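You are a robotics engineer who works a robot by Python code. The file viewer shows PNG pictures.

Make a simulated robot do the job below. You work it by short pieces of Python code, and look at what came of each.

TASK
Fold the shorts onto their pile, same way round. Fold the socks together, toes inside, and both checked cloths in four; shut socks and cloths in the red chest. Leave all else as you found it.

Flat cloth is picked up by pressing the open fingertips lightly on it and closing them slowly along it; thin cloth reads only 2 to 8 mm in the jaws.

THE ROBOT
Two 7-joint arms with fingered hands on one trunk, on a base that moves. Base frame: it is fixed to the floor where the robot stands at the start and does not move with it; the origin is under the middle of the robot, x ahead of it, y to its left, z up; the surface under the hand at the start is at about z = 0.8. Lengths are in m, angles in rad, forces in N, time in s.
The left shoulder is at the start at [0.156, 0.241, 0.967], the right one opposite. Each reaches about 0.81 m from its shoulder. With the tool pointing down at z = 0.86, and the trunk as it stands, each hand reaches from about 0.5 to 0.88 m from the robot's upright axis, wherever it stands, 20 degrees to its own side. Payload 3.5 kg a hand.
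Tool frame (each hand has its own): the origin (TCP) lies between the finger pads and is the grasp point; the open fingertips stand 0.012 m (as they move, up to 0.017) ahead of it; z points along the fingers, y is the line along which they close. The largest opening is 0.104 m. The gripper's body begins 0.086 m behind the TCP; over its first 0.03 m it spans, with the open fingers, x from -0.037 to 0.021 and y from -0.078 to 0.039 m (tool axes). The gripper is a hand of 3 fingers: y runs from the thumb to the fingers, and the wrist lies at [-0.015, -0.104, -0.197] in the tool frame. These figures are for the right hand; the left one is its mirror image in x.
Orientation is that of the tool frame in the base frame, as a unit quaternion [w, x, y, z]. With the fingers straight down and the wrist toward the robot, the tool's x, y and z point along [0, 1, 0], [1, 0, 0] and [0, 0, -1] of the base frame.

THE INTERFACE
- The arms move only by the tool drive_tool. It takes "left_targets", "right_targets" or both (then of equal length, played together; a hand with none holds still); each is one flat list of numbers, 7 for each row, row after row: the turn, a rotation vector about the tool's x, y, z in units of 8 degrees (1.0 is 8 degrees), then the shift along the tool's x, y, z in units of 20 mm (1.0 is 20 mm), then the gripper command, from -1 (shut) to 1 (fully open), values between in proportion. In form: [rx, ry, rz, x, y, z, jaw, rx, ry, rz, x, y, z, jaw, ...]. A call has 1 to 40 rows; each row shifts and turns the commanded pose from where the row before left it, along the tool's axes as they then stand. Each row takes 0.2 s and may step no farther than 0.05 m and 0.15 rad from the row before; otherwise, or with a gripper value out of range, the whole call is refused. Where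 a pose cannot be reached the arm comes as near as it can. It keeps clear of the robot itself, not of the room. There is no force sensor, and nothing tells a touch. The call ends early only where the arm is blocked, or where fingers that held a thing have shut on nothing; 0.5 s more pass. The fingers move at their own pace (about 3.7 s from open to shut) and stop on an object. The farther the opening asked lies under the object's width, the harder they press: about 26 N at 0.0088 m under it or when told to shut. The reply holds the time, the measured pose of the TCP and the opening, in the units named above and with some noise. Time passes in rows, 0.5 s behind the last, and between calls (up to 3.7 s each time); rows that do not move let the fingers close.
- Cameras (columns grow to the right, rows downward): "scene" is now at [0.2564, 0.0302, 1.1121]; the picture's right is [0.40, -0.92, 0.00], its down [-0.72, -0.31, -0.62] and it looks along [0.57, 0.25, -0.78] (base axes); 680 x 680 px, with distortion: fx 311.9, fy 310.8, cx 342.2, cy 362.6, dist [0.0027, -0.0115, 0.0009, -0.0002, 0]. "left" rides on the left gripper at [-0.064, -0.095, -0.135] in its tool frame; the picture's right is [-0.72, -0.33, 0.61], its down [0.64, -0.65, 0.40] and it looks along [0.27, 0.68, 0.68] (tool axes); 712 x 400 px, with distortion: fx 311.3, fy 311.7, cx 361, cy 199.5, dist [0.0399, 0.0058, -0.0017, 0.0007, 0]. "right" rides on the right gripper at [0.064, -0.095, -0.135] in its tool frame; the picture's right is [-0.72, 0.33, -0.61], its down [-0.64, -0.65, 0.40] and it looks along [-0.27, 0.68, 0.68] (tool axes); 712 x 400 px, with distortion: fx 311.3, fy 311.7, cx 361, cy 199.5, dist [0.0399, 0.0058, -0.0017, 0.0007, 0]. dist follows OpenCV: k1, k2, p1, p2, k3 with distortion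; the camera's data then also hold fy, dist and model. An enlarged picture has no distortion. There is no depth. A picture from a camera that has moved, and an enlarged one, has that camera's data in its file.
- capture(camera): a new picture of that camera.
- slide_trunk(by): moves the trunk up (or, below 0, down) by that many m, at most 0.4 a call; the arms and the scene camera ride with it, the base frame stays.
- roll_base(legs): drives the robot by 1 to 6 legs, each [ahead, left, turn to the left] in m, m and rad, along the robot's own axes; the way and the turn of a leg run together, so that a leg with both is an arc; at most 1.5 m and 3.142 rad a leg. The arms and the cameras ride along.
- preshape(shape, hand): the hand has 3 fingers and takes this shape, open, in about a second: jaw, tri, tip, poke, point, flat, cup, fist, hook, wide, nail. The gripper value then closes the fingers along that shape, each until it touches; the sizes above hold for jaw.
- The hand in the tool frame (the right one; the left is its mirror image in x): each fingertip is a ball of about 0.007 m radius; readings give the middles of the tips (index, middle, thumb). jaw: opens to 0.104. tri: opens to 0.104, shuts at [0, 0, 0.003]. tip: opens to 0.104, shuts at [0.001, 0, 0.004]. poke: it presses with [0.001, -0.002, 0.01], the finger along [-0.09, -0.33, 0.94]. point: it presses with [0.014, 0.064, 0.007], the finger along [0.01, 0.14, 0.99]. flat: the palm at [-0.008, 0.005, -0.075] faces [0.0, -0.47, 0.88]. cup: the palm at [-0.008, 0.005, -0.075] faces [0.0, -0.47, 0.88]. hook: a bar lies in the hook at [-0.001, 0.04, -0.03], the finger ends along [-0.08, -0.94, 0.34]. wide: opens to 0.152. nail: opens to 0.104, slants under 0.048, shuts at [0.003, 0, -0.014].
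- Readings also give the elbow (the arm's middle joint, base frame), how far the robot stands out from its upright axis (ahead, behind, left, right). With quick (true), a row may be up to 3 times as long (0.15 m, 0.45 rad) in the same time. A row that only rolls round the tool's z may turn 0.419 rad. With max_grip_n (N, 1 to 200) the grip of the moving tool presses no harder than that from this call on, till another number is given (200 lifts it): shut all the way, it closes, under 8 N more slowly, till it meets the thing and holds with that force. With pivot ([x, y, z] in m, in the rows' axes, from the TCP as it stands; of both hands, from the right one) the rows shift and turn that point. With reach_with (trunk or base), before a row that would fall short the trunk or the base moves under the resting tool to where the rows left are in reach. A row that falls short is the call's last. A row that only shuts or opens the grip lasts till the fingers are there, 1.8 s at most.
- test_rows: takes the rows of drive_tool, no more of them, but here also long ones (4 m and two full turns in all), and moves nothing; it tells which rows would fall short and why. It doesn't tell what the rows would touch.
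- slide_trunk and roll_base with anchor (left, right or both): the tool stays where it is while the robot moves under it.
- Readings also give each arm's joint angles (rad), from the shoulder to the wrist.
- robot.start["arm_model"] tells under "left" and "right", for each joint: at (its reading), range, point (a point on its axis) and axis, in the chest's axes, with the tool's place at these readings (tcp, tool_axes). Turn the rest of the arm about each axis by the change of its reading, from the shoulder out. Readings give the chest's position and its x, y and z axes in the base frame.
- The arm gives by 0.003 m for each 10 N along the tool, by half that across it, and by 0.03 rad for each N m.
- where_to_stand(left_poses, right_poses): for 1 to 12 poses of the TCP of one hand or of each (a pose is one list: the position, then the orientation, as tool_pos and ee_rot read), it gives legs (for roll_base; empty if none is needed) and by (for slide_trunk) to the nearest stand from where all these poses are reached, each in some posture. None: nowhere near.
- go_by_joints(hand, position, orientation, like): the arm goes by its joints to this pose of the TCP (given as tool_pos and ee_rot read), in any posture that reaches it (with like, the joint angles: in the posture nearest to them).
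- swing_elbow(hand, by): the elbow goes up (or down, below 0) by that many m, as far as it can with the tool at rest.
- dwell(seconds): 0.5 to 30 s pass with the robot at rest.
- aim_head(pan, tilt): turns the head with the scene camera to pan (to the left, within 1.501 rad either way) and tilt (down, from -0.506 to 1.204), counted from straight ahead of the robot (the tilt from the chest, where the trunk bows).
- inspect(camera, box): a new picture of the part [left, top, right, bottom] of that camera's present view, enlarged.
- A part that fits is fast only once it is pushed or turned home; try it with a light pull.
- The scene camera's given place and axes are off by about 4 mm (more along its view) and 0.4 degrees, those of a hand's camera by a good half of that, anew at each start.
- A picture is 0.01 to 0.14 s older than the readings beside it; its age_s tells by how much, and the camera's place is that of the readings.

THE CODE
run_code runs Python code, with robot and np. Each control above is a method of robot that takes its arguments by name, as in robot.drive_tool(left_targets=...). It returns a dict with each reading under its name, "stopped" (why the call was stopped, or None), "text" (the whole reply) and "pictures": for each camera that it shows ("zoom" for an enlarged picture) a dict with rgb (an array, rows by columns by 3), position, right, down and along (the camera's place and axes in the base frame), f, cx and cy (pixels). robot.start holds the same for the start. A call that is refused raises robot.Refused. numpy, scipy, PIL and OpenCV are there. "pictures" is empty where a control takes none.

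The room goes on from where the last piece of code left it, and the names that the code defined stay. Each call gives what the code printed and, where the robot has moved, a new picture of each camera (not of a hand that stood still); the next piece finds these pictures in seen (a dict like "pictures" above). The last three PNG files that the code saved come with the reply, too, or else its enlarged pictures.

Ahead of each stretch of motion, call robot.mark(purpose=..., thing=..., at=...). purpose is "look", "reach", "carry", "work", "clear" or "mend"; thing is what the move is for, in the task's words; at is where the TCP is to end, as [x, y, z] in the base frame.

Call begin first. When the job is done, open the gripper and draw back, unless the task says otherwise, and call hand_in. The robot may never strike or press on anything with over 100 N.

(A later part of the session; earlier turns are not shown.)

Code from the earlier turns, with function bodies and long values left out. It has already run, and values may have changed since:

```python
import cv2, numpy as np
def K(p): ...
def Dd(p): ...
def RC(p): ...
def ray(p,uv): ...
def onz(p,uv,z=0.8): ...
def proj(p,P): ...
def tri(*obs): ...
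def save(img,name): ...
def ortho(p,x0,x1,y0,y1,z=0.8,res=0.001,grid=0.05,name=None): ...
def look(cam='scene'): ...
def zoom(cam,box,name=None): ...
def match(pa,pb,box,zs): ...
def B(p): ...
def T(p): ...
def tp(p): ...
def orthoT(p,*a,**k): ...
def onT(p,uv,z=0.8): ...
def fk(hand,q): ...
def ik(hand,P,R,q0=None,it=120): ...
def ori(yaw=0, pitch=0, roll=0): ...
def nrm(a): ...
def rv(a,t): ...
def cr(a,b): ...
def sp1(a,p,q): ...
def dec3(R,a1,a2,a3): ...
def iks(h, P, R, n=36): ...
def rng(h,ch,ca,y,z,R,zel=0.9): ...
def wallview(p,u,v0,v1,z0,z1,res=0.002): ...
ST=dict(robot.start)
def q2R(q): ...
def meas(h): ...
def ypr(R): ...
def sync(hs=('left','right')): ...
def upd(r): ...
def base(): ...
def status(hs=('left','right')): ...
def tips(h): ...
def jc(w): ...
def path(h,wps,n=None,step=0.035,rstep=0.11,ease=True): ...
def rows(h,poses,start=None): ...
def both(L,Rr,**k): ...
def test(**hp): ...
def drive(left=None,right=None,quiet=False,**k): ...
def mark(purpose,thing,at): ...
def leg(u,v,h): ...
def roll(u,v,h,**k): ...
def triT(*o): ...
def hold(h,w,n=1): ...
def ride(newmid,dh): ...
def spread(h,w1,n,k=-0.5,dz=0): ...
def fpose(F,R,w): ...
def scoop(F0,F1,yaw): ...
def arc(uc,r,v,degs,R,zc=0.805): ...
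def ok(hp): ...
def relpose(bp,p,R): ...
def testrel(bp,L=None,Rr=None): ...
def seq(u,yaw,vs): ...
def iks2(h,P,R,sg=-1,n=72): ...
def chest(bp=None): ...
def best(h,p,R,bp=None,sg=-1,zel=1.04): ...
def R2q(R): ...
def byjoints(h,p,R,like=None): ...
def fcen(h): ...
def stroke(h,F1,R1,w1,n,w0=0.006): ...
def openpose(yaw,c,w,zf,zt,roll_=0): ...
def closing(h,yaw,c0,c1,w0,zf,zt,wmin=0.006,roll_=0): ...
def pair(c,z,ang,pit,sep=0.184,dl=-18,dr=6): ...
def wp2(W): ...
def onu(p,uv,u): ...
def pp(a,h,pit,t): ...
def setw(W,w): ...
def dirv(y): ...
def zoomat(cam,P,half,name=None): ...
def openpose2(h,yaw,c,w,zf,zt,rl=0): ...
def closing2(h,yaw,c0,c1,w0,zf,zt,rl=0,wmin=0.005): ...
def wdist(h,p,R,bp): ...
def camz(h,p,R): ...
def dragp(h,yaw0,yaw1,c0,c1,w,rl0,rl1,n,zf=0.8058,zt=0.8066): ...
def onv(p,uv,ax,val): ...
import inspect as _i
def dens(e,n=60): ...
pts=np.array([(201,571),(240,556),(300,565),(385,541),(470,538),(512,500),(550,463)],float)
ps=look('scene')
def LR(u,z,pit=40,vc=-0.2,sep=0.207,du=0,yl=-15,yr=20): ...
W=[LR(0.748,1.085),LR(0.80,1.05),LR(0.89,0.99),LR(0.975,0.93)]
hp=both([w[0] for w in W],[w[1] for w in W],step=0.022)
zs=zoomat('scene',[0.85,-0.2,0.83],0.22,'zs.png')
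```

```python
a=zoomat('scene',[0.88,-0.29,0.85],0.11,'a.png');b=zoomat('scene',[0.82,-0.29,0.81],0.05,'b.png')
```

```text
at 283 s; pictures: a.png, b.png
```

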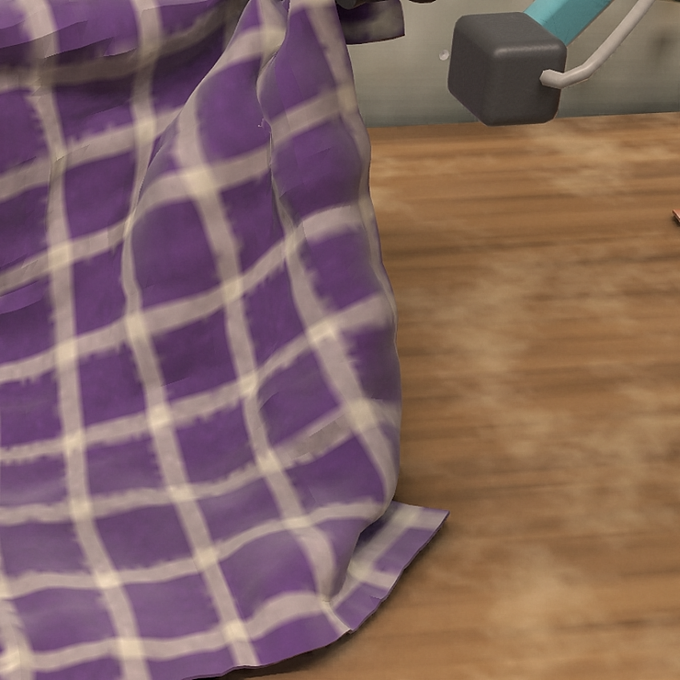

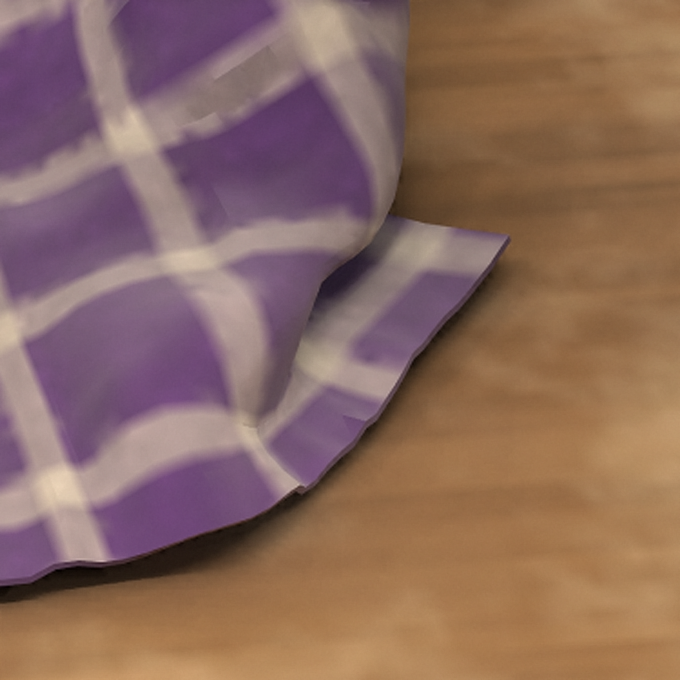

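```python
hp=both([([0.998,-0.058,0.925],ori(-8,45,0),None)],[([1.052,-0.258,0.925],ori(18,52,0),None)],step=0.015)
print(len(hp['left']),ok(hp))
if ok(hp):
    mark('work','purple checked cloth',[1.025,-0.158,0.925])
    drive(**hp)
    zs=zoomat('scene',[0.9,-0.18,0.83],0.22,'zs.png')
    orthoT(zs,0.68,1.05,-0.42,0.06,z=0.802,name='o.png')
```

```text
8 True
left p [ 0.9983 -0.058   0.924 ] ypr [-8.1 44.9 -0.1] w 0.0 cmd-meas mm [-0.3  0.   1. ] elbow [0.6253 0.2148 0.995 ] q [2.073, 0.663, -1.667, 1.593, 0.248, -0.909, 1.496]
right p [ 1.0531 -0.2552  0.9239] ypr [18.3 52.   0.1] w 0.0023 cmd-meas mm [-1.1 -2.8  1.1] elbow [ 0.5916 -0.4455  0.942 ] q [1.845, 0.141, -1.295, 0.789, 0.337, -0.211, 0.963]
base [ 0.1706 -0.138  -7.1715] chest [ 0.3057 -0.1528  0.9762] t 285.3 stopped None
at 285 s; pictures: scene, right, left, zs.png, o.png
```

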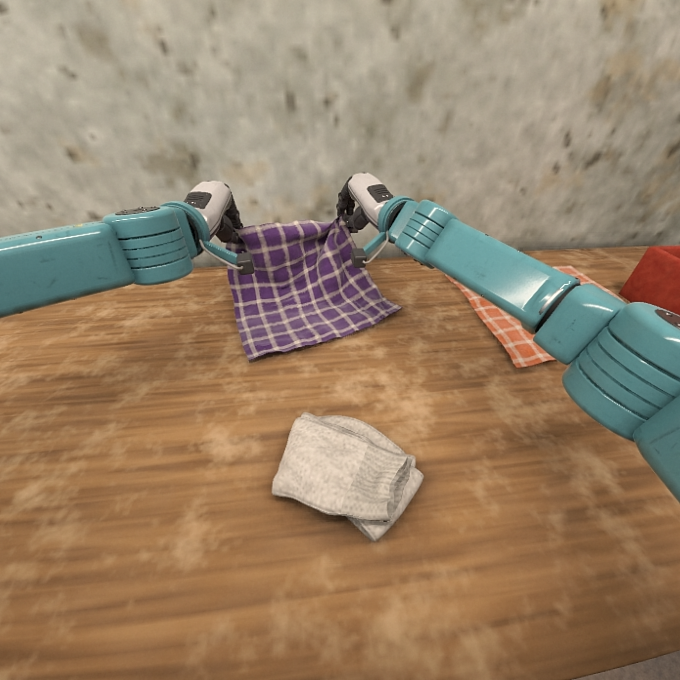

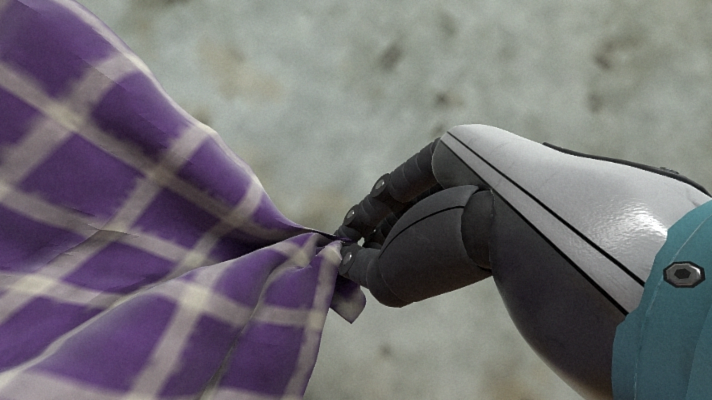

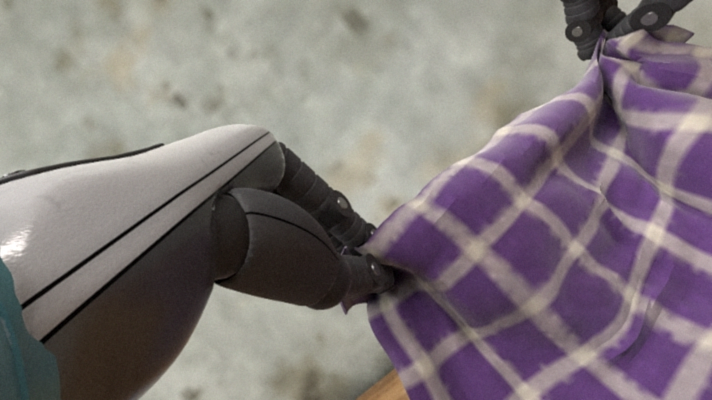

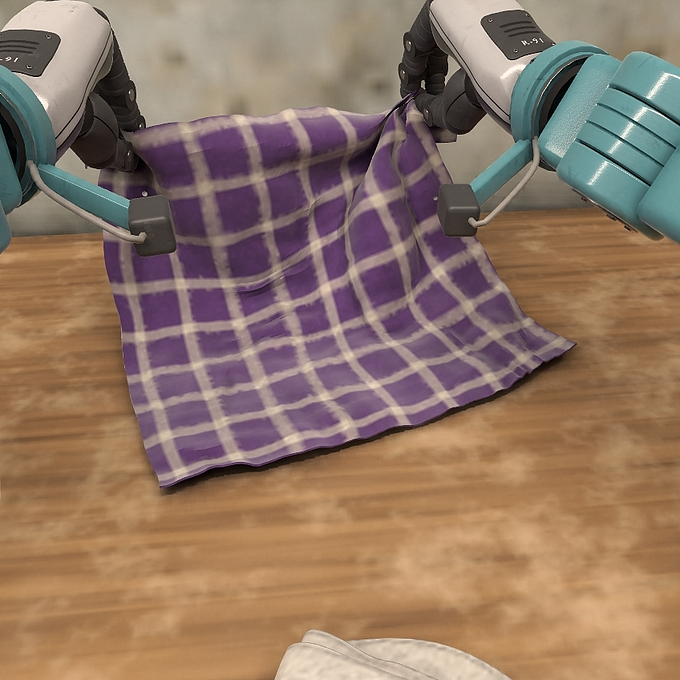

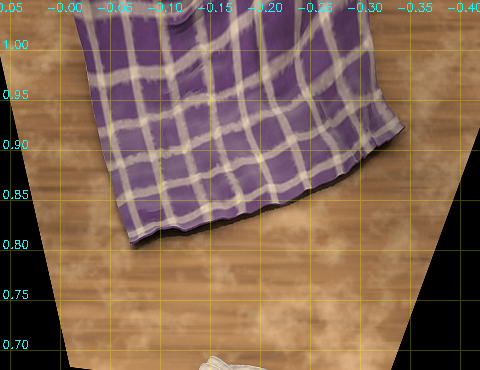

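```python
NL=np.array([0.805,-0.07]);ang=np.radians(15.5);e1=np.array([np.cos(ang),np.sin(ang)]);e2=np.array([-np.sin(ang),np.cos(ang)])
def ab(a,b,h): return np.r_[NL+a*e1+b*e2,0.802+h]
Lw=[(ab(0.185,-0.028,0.088),ori(-5,42,0),None,4),(ab(0.125,-0.024,0.085),ori(-3,40,0),None,4),(ab(0.07,-0.022,0.058),ori(0,38,0),None,4)]
Rw=[(ab(0.178,-0.233,0.07),ori(22,48,0),None,4),(ab(0.135,-0.229,0.066),ori(26,42,0),None,4),(ab(0.09,-0.227,0.048),ori(30,38,0),None,4)]
hp=both(Lw,Rw);print(len(hp['left']),ok(hp))
if ok(hp):
    mark('work','purple checked cloth',ab(0.08,-0.125,0.055))
    drive(**hp)
    zs=zoomat('scene',[0.88,-0.18,0.82],0.2,'zs.png')
    orthoT(zs,0.72,1.05,-0.42,0.06,z=0.802,name='o.png')
```

```text
15 True
left p [ 0.8791 -0.0721  0.8588] ypr [ 0.1 38.4 -0.3] w 0.0 cmd-meas mm [-0.8 -0.4  1.2] elbow [0.626  0.2177 0.976 ] q [2.007, 0.677, -1.689, 2.053, 0.239, -1.471, 1.649]
right p [ 0.9542 -0.2626  0.8493] ypr [29.9 38.2  0.4] w 0.0023 cmd-meas mm [-1.8 -2.   0.7] elbow [ 0.5602 -0.5411  0.971 ] q [1.988, 0.478, -1.712, 1.333, 0.688, -0.241, 0.981]
base [ 0.1706 -0.138  -7.1715] chest [ 0.3062 -0.1529  0.9751] t 288.8 stopped None
at 289 s; pictures: scene, right, left, zs.png, o.png
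```

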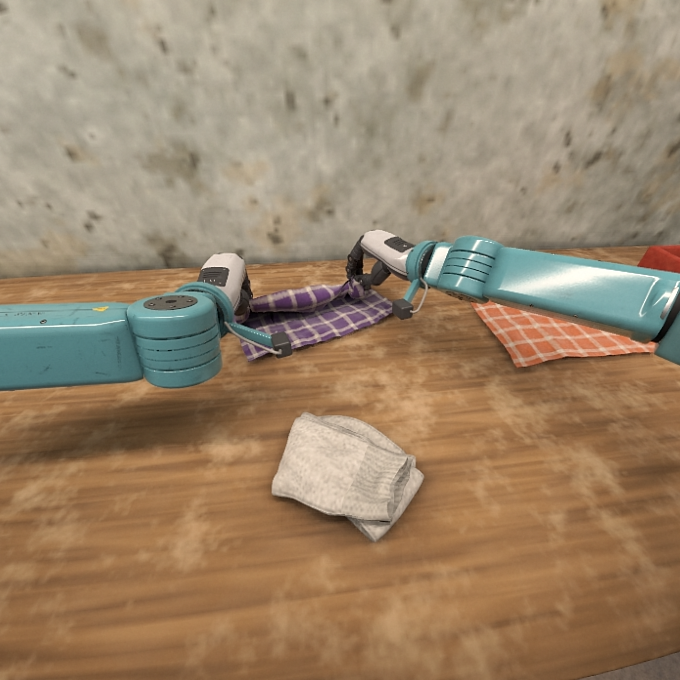

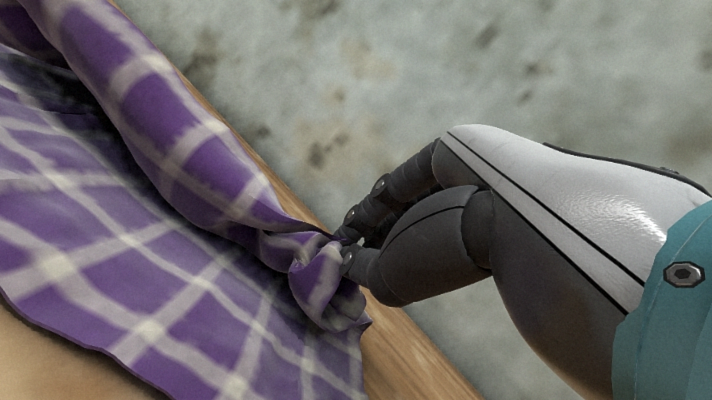

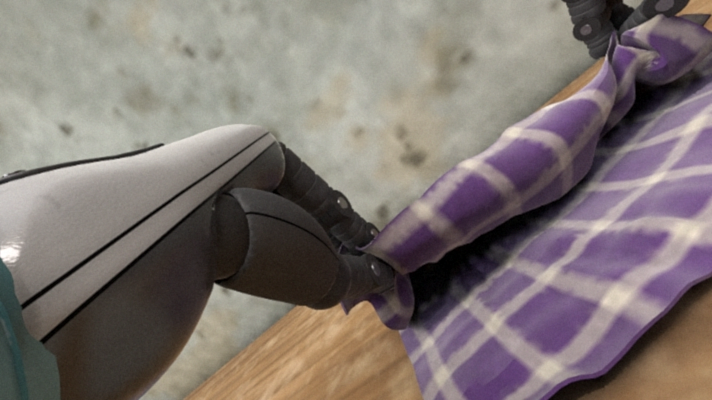

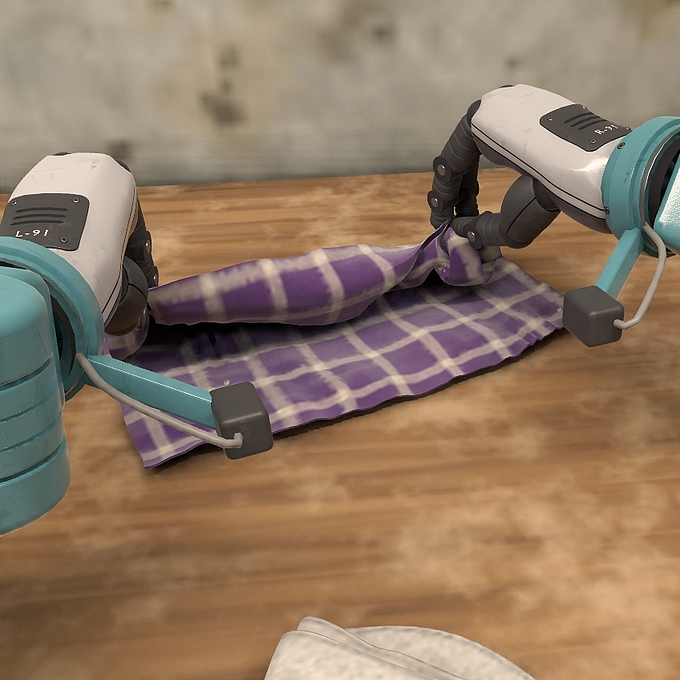

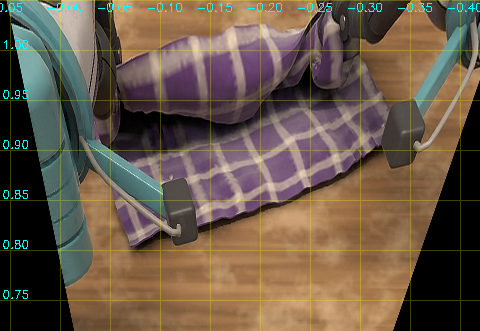

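```python
Lw=[(ab(0.012,-0.022,0.03),ori(0,33,0),None)]
Rw=[(ab(0.04,-0.228,0.028),ori(30,33,0),None)]
hp=both(Lw,Rw,step=0.014);print(len(hp['left']),ok(hp))
if ok(hp):
    drive(**hp)
    zs=zoomat('scene',[0.88,-0.18,0.82],0.2,'zs.png')
    orthoT(zs,0.72,1.05,-0.42,0.06,z=0.802,name='o.png')
```

```text
6 True
left p [ 0.8236 -0.0879  0.8301] ypr [-0.  33.5 -0.4] w 0.0 cmd-meas mm [-1.1 -0.1  1.9] elbow [0.6306 0.2064 0.967 ] q [1.97, 0.635, -1.698, 2.196, 0.286, -1.639, 1.71]
right p [ 0.9066 -0.2767  0.8287] ypr [30.2 33.3  0.5] w 0.0021 cmd-meas mm [-2.1 -2.3  1.3] elbow [ 0.5385 -0.5742  0.972 ] q [1.991, 0.606, -1.723, 1.564, 0.693, -0.356, 0.983]
base [ 0.1706 -0.138  -7.1715] chest [ 0.3061 -0.1529  0.9756] t 290.5 stopped None
at 290 s; pictures: scene, right, left, zs.png, o.png
```

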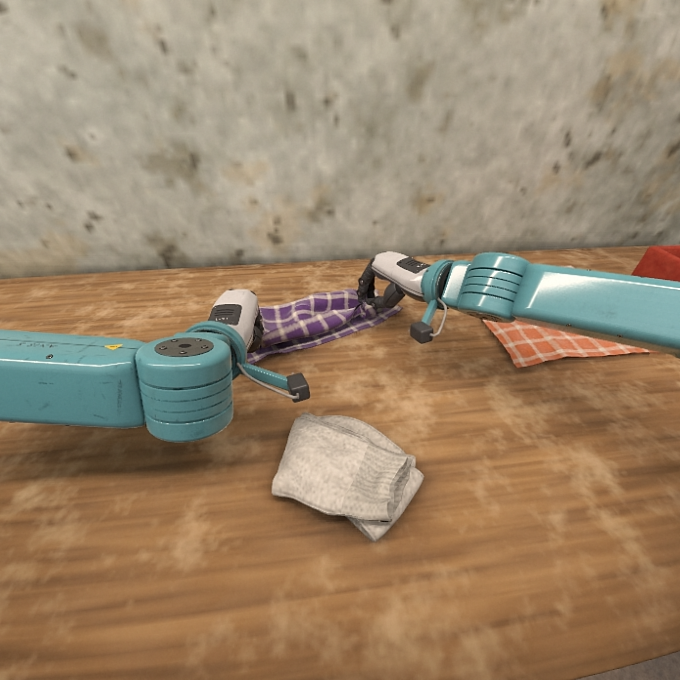

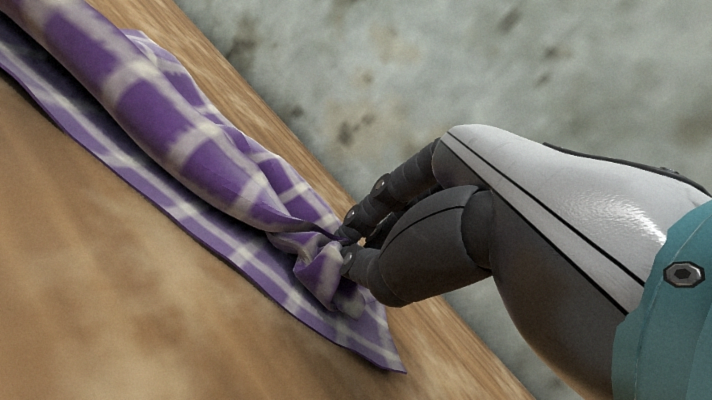

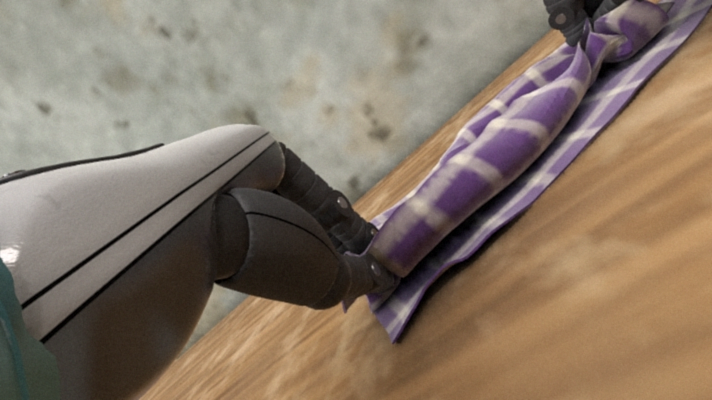

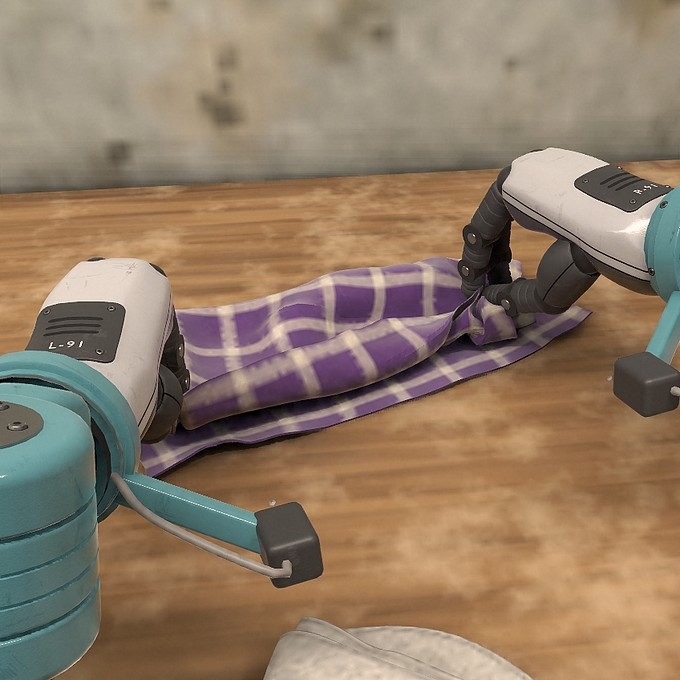

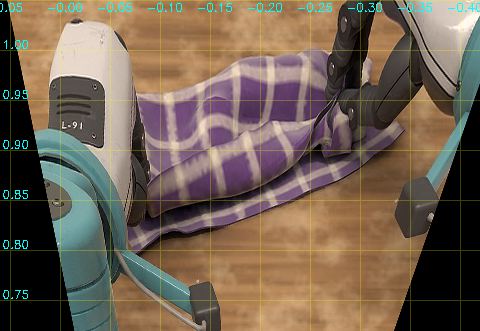

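```python
pl=look('left');pr=look('right')
print('c4',triT((pr,(406,372)),(zs,(592,311))))
print('c3',onT(pl,(393,343),0.803))
a=zoom('right',[150,100,470,400],'a.png');b=zoom('left',[320,100,712,400],'b.png');c=zoomat('scene',[0.9,-0.22,0.82],0.12,'c.png')
```

```text
c4 (array([ 0.9016, -0.3373,  0.8148]), array([0.3, 0.3]))
c3 [ 0.7905 -0.0786  0.803 ]
at 290 s; pictures: a.png, b.png, c.png
```

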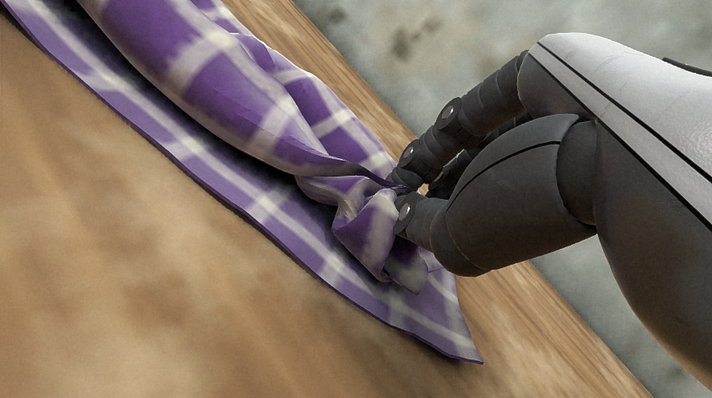

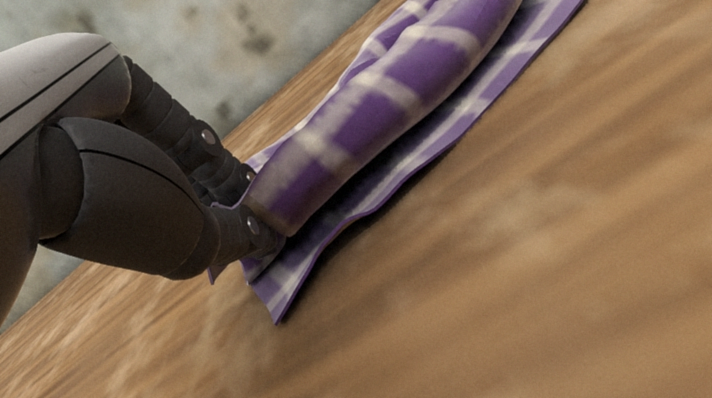

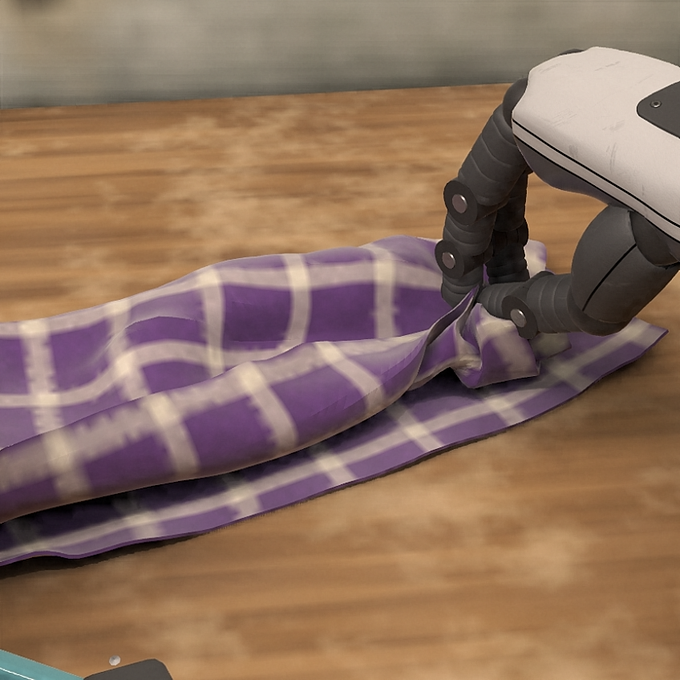

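```python
Lw=[(ab(0.07,-0.021,0.088),ori(2,38,-8),None),(ab(0.16,-0.02,0.108),ori(4,42,-10),None)]
Rw=[(ab(0.085,-0.233,0.075),ori(24,38,0),None),(ab(0.16,-0.238,0.095),ori(15,46,0),None)]
hp=both(Lw,Rw,step=0.022);print(len(hp['left']),ok(hp))
if ok(hp):
    mark('mend','purple checked cloth',ab(0.16,-0.13,0.1))
    drive(**hp)
    zs=zoomat('scene',[0.92,-0.16,0.85],0.2,'zs.png')
```

```text
10 True
left p [ 0.9653 -0.0465  0.9096] ypr [ 3.5 41.9 -9.8] w 0.0 cmd-meas mm [-0.8  0.   0.4] elbow [0.6178 0.2318 0.983 ] q [2.021, 0.73, -1.609, 1.759, 0.25, -1.084, 1.609]
right p [ 1.0242 -0.2533  0.8969] ypr [14.9 46.   0.3] w 0.0007 cmd-meas mm [-1.4 -3.3  0.1] elbow [ 0.5861 -0.4751  0.948 ] q [1.878, 0.243, -1.445, 1.045, 0.286, -0.44, 1.182]
base [ 0.1706 -0.138  -7.1715] chest [ 0.3058 -0.1529  0.976 ] t 293.0 stopped None
at 293 s; pictures: scene, right, left, zs.png
```

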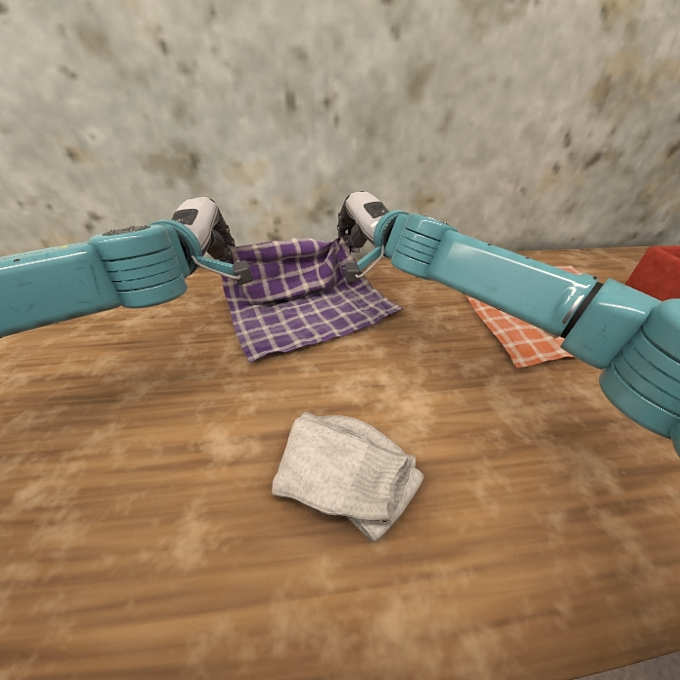

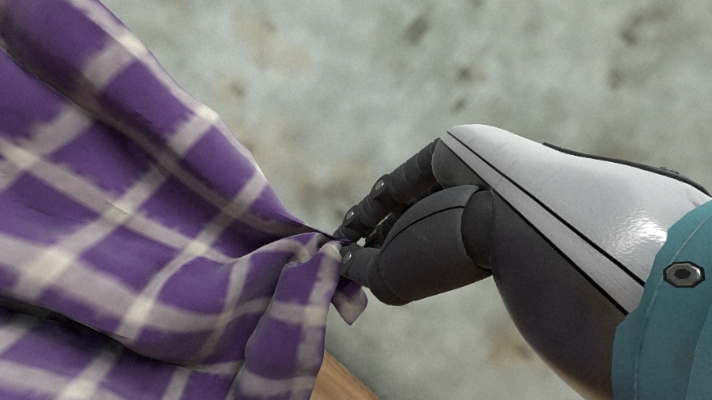

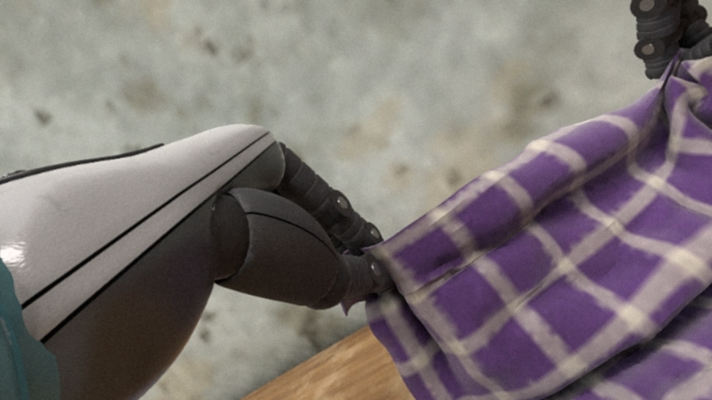

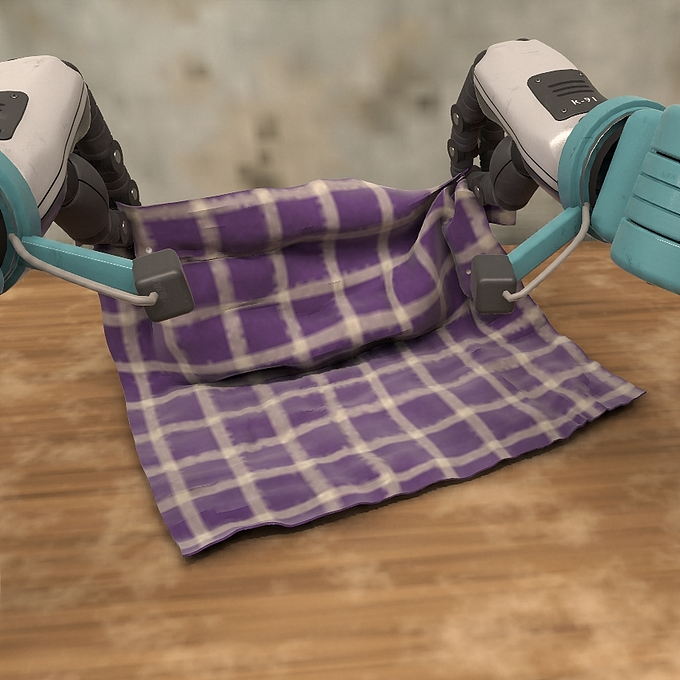

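```python
Lw=[(ab(0.2,-0.019,0.104),ori(4,44,-10),None,3),(ab(0.135,-0.019,0.112),ori(4,42,-10),None,4),(ab(0.065,-0.019,0.07),ori(3,38,-10),None,4),(ab(0.008,-0.019,0.028),ori(2,33,-10),None,4)]
Rw=[(ab(0.193,-0.239,0.092),ori(10,50,0),None,3),(ab(0.142,-0.239,0.096),ori(14,46,0),None,4),(ab(0.085,-0.239,0.062),ori(15,40,0),None,4),(ab(0.036,-0.238,0.027),ori(15,35,0),None,4)]
hp=both(Lw,Rw);print(len(hp['left']),ok(hp))
if ok(hp):
    mark('work','purple checked cloth',ab(0.02,-0.13,0.03))
    drive(**hp)
    zs=zoomat('scene',[0.88,-0.18,0.82],0.2,'zs.png')
```

```text
19 True
left p [ 0.8203 -0.0867  0.8293] ypr [  2.3  33.7 -10.1] w 0.0 cmd-meas mm [-2.5  0.5  0.7] elbow [0.6173 0.2339 0.952 ] q [1.908, 0.737, -1.653, 2.251, 0.22, -1.515, 1.777]
right p [ 0.905  -0.2862  0.8291] ypr [15.3 35.7  0.4] w 0.0007 cmd-meas mm [-1.7 -3.6 -0.1] elbow [ 0.5384 -0.57    0.929 ] q [1.808, 0.593, -1.492, 1.705, 0.33, -0.764, 1.229]
base [ 0.1706 -0.138  -7.1715] chest [ 0.3061 -0.1529  0.975 ] t 297.3 stopped None
at 297 s; pictures: scene, right, left, zs.png
```

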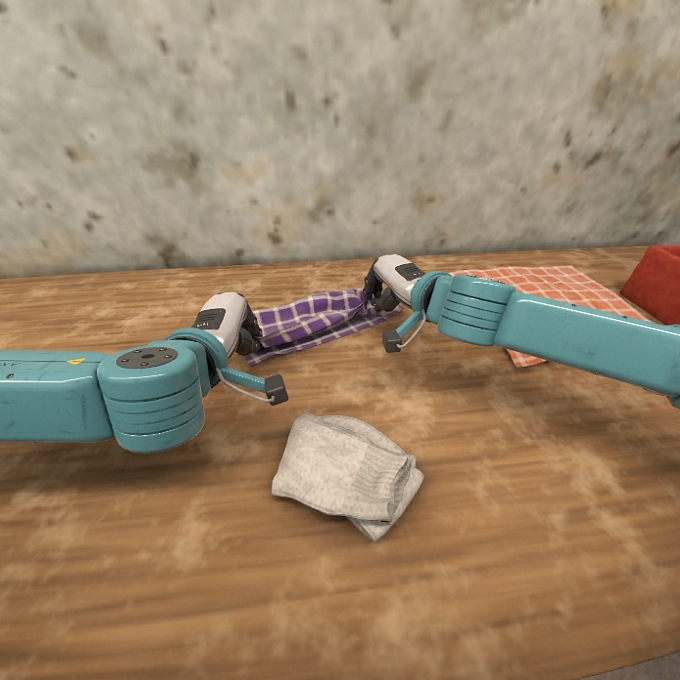

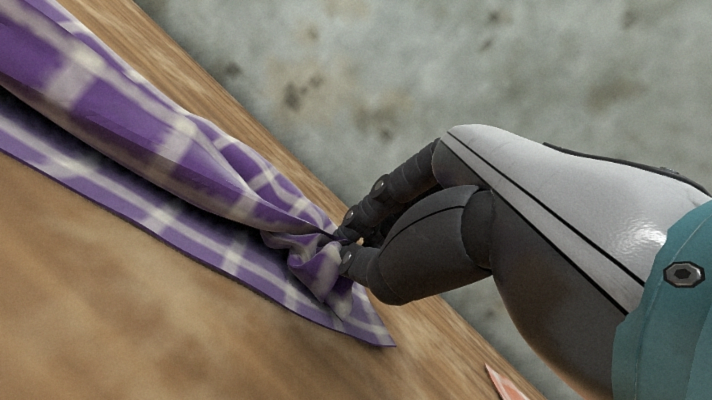

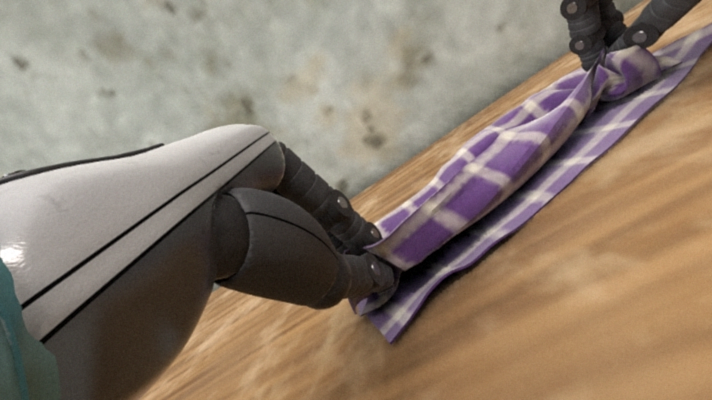

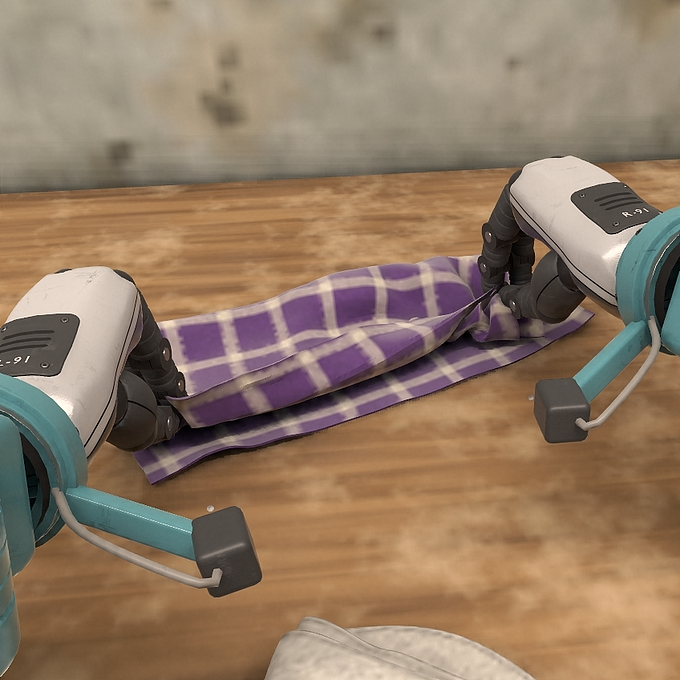

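```python
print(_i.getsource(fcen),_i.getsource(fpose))
hp=both([(ab(0.006,-0.018,0.017),ori(4,28,-6),None,3)],[(ab(0.033,-0.242,0.018),ori(25,30,0),None,3)],ease=False)
drive(**hp)
print(fcen('left'),fcen('right'))
```

```text
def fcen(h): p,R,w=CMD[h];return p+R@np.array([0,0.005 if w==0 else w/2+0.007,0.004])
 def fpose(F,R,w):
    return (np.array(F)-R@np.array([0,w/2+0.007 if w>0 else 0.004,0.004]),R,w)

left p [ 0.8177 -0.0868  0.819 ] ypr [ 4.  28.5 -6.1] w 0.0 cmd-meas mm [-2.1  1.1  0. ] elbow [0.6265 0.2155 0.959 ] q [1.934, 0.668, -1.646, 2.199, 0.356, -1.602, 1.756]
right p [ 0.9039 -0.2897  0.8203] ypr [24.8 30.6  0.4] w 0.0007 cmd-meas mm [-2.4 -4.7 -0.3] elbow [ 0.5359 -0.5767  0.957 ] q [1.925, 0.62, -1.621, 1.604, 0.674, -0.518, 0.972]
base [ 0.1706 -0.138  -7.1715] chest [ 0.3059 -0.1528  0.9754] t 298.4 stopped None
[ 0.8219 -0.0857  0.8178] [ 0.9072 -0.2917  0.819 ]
at 298 s; pictures: scene, right, left
```

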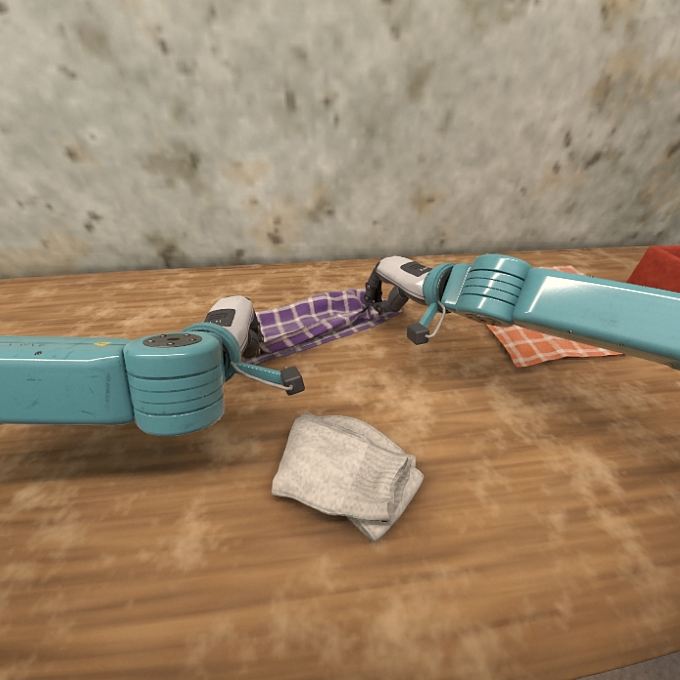

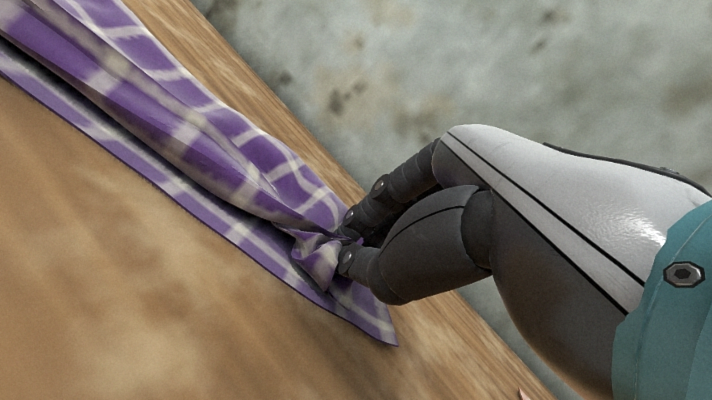

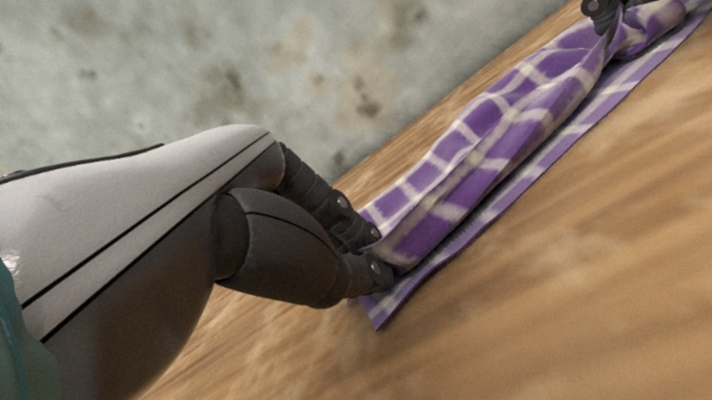

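```python
mark('clear','purple checked cloth',[0.76,-0.2,0.9])
L=stroke('left',[0.785,-0.094,0.816],ori(8,-3,0),0.035,9)
Rr=stroke('right',[0.876,-0.316,0.818],ori(35,0,0),0.035,9)
hp=dict(left=L,right=Rr);print(ok(hp))
drive(**hp)
hp=both([([0.75,-0.07,0.85],None,0.055),([0.76,0.0,0.90],ori(-30,0,0),0.055)],[([0.835,-0.335,0.85],None,0.055),([0.78,-0.36,0.91],ori(25,0,0),0.055)])
print(ok(hp));drive(**hp)
zs=zoomat('scene',[0.88,-0.18,0.82],0.19,'zs.png')
orthoT(zs,0.72,1.05,-0.42,0.06,z=0.806,name='o.png')
```

```text
True
left p [ 0.7619 -0.0968  0.8197] ypr [ 8.1 -2.6 -0. ] w 0.034 cmd-meas mm [-0.9 -0.6  1.6] elbow [0.6405 0.1817 0.984 ] q [2.009, 0.546, -1.44, 1.997, 1.072, -1.759, 1.627]
right p [ 0.8585 -0.3282  0.8212] ypr [35.   0.3 -0. ] w 0.0338 cmd-meas mm [-2.6 -1.9  0.8] elbow [ 0.5462 -0.5533  1.027 ] q [2.203, 0.525, -1.798, 1.353, 1.745, -0.869, 0.084]
base [ 0.1706 -0.138  -7.1715] chest [ 0.3065 -0.153   0.9747] t 300.6 stopped None
True
left p [0.7609 0.0001 0.8977] ypr [-30.2   0.2   0.1] w 0.0536 cmd-meas mm [-0.9 -0.1  2.3] elbow [0.5643 0.3    0.992 ] q [2.037, 1.011, -1.21, 2.063, 1.412, -1.412, 0.66]
right p [ 0.7822 -0.3583  0.9083] ypr [25.4  0.3  0.3] w 0.0536 cmd-meas mm [-2.2 -1.7  1.7] elbow [ 0.4842 -0.6021  1.078 ] q [2.466, 0.744, -1.81, 1.721, 1.691, -1.025, 0.443]
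base [ 0.1706 -0.138  -7.1715] chest [ 0.3063 -0.1528  0.9752] t 303.3 stopped None
at 303 s; pictures: scene, right, left, zs.png, o.png
```

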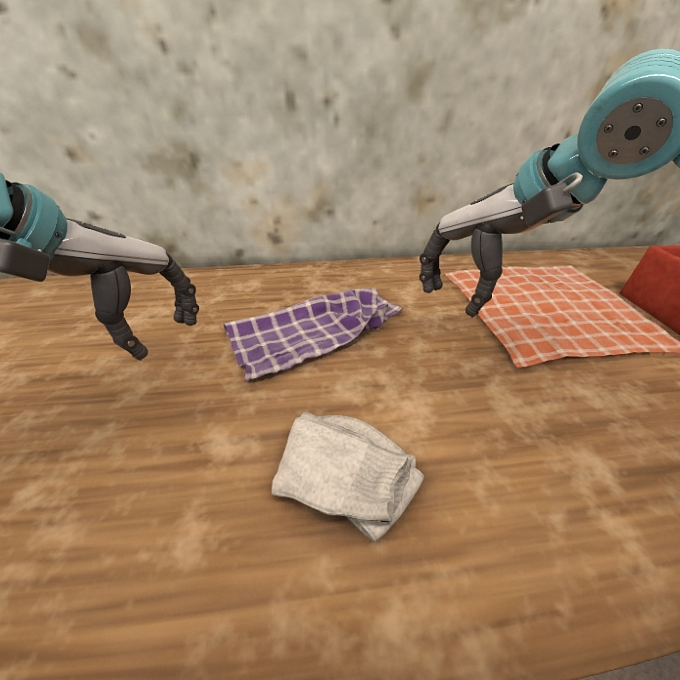

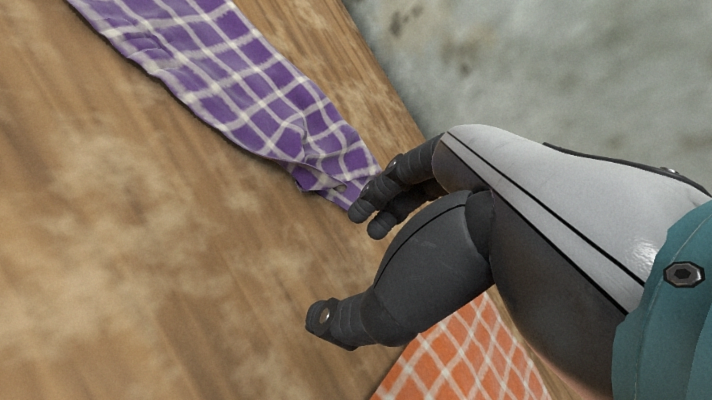

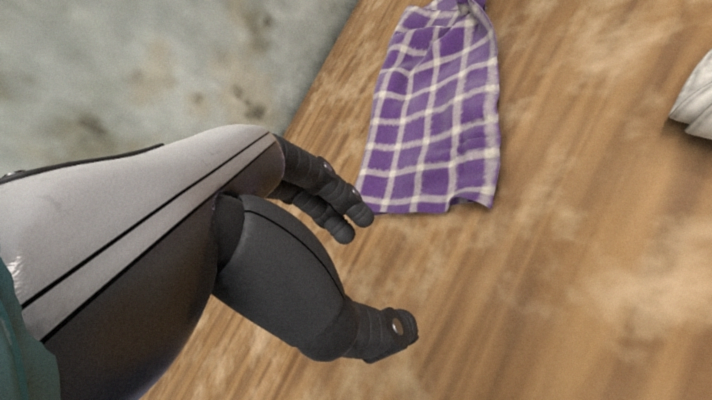

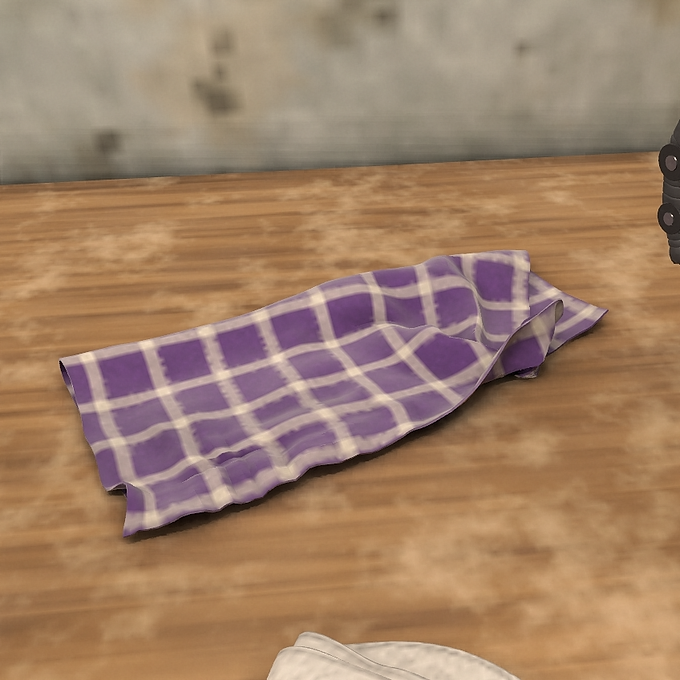

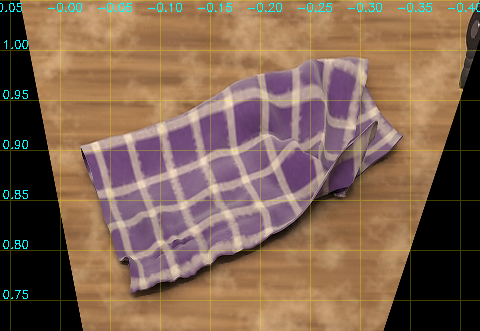

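```python
a=zoomat('scene',[0.89,-0.29,0.815],0.065,'a.png');b=zoomat('right',[0.89,-0.29,0.815],0.05,'b.png');c=zoomat('left',[0.87,-0.26,0.815],0.08,'c.png')
```

```text
at 303 s; pictures: a.png, b.png, c.png
```

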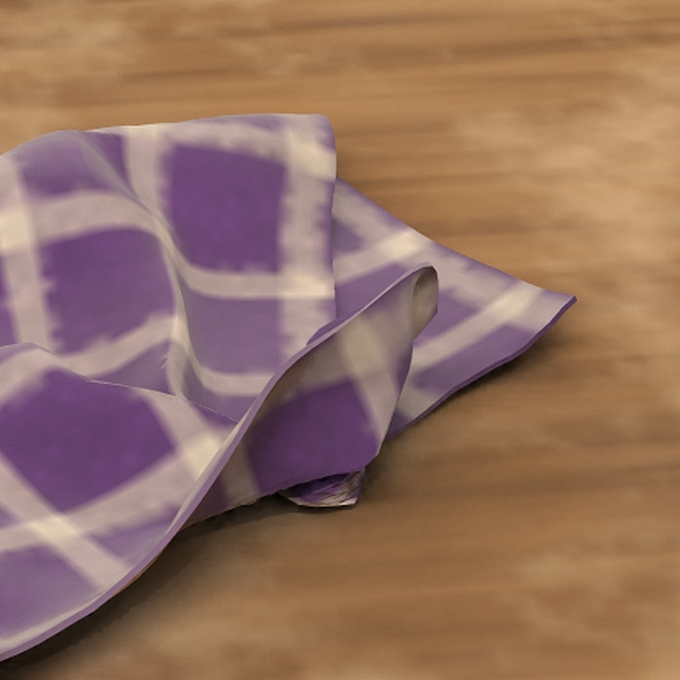

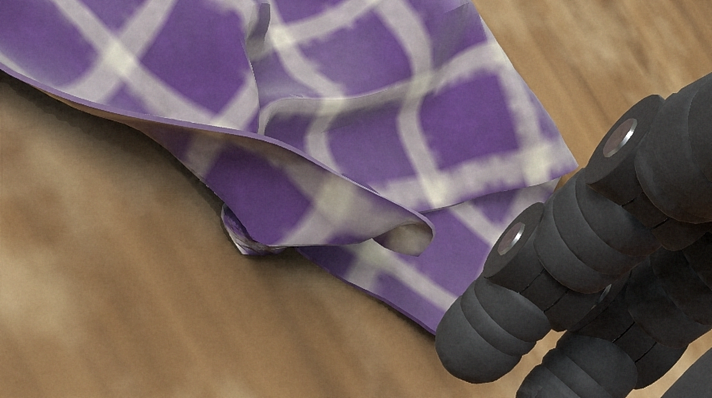

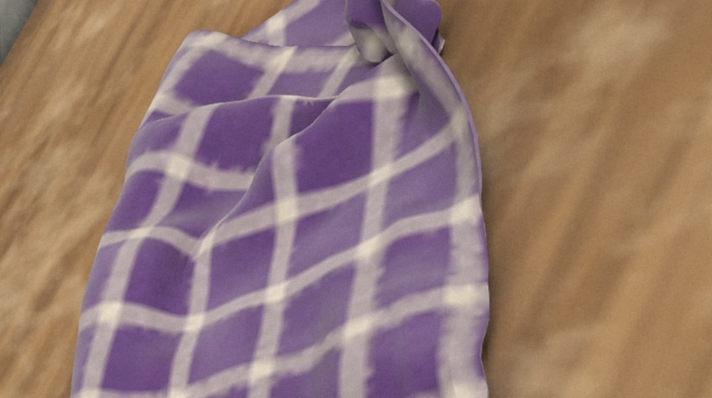

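```python
for nm,pa,pb in [('tip',(434,272),(432,228)),('tipcurl',(414,335),(375,240)),('stripeX',(352,335),(335,195)),('edge7',(228,440),(222,135)),('tuck',(355,503),(245,253)),('sidebend',(378,452),(275,245)),('foldR',(330,120),(577,166)),('str6',(125,580),(75,95))]:
    print(nm,triT((a,pa),(b,pb)))
d=zoomat('scene',[0.80,-0.07,0.81],0.065,'d.png');e=zoomat('left',[0.81,-0.07,0.81],0.05,'e.png')
```

```text
tip (array([ 0.894 , -0.3067,  0.828 ]), array([0.6, 0.6]))
tipcurl (array([ 0.8841, -0.3018,  0.8201]), array([0.3, 0.3]))
stripeX (array([ 0.8765, -0.2886,  0.8253]), array([1.2, 1.2]))
edge7 (array([ 0.864 , -0.2634,  0.8143]), array([0.1, 0.1]))
tuck (array([ 0.8653, -0.2882,  0.7973]), array([0.3, 0.3]))
sidebend (array([ 0.8653, -0.2916,  0.8085]), array([0.3, 0.3]))
foldR (array([ 0.9758, -0.3051,  0.8141]), array([0.8, 0.8]))
str6 (array([ 0.8407, -0.2408,  0.8034]), array([0.7, 0.7]))
at 303 s; pictures: d.png, e.png
```

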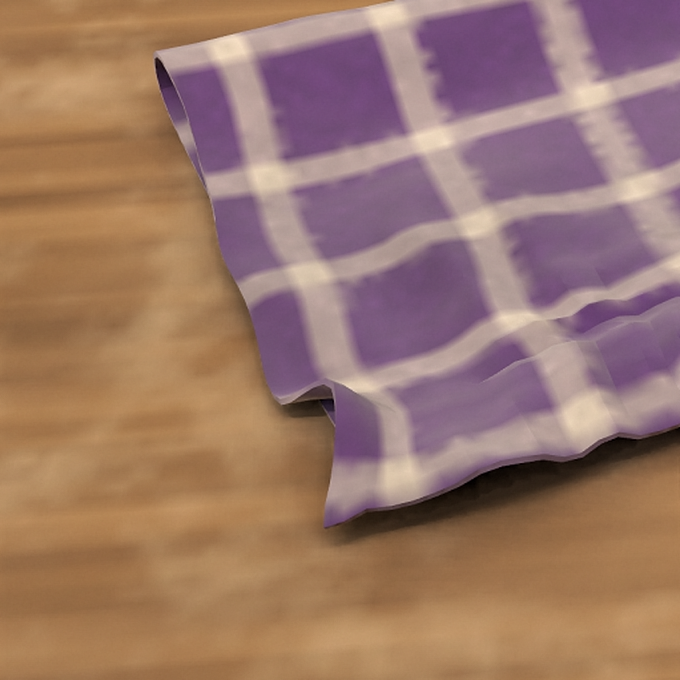

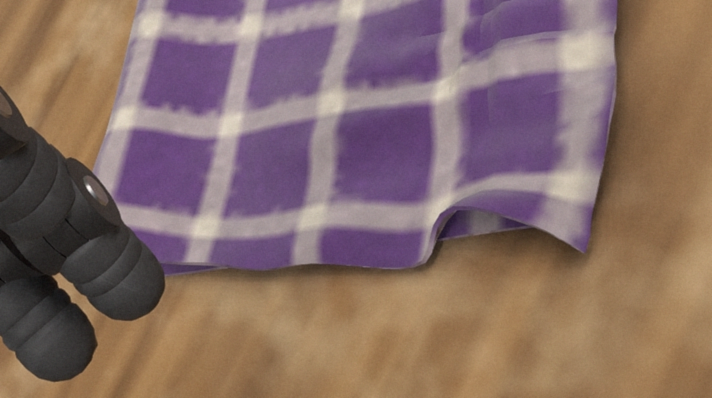

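```python
for nm,pa,pb in [('tip',(325,527),(587,252)),('arch',(333,383),(452,209)),('archmid',(337,455),(520,222)),('base',(282,404),(425,265)),('X1',(398,478),(577,187)),('X2',(585,410),(588,50)),('X3',(362,385),(440,212)),('X4',(518,320),(448,85)),('low',(330,422),(440,240))]:
    print(nm,triT((d,pa),(e,pb)))
print(onT(e,np.array([(440,240),(530,228)],float),0.802))
print({k:v for k,v in ST.items() if 'out' in k or 'stand' in k})
```

```text
tip (array([ 0.7524, -0.0721,  0.8107]), array([0.1, 0.1]))
arch (array([ 0.7819, -0.0716,  0.8168]), array([0., 0.]))
archmid (array([ 0.7669, -0.0734,  0.8139]), array([0.4, 0.4]))
base (array([ 0.7881, -0.0599,  0.8071]), array([0.1, 0.1]))
X1 (array([ 0.7588, -0.0843,  0.8143]), array([0.1, 0.1]))
X2 (array([ 0.7699, -0.1157,  0.8155]), array([0.6, 0.6]))
X3 (array([ 0.7913, -0.0736,  0.8066]), array([0.5, 0.5]))
X4 (array([ 0.8002, -0.1025,  0.8123]), array([0.2, 0.2]))
low (array([ 0.79  , -0.0675,  0.8011]), array([1., 1.]))
[[ 0.7905 -0.068   0.802 ]
 [ 0.771  -0.0766  0.802 ]]
{'stands out': [0.7, 0.24, 0.55, 0.5], "left joints allow a turn about the tool's z of": [3.142, -2.793], "right joints allow a turn about the tool's z of": [2.618, -1.745]}
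at 303 s; pictures: none, as the robot has not moved
```

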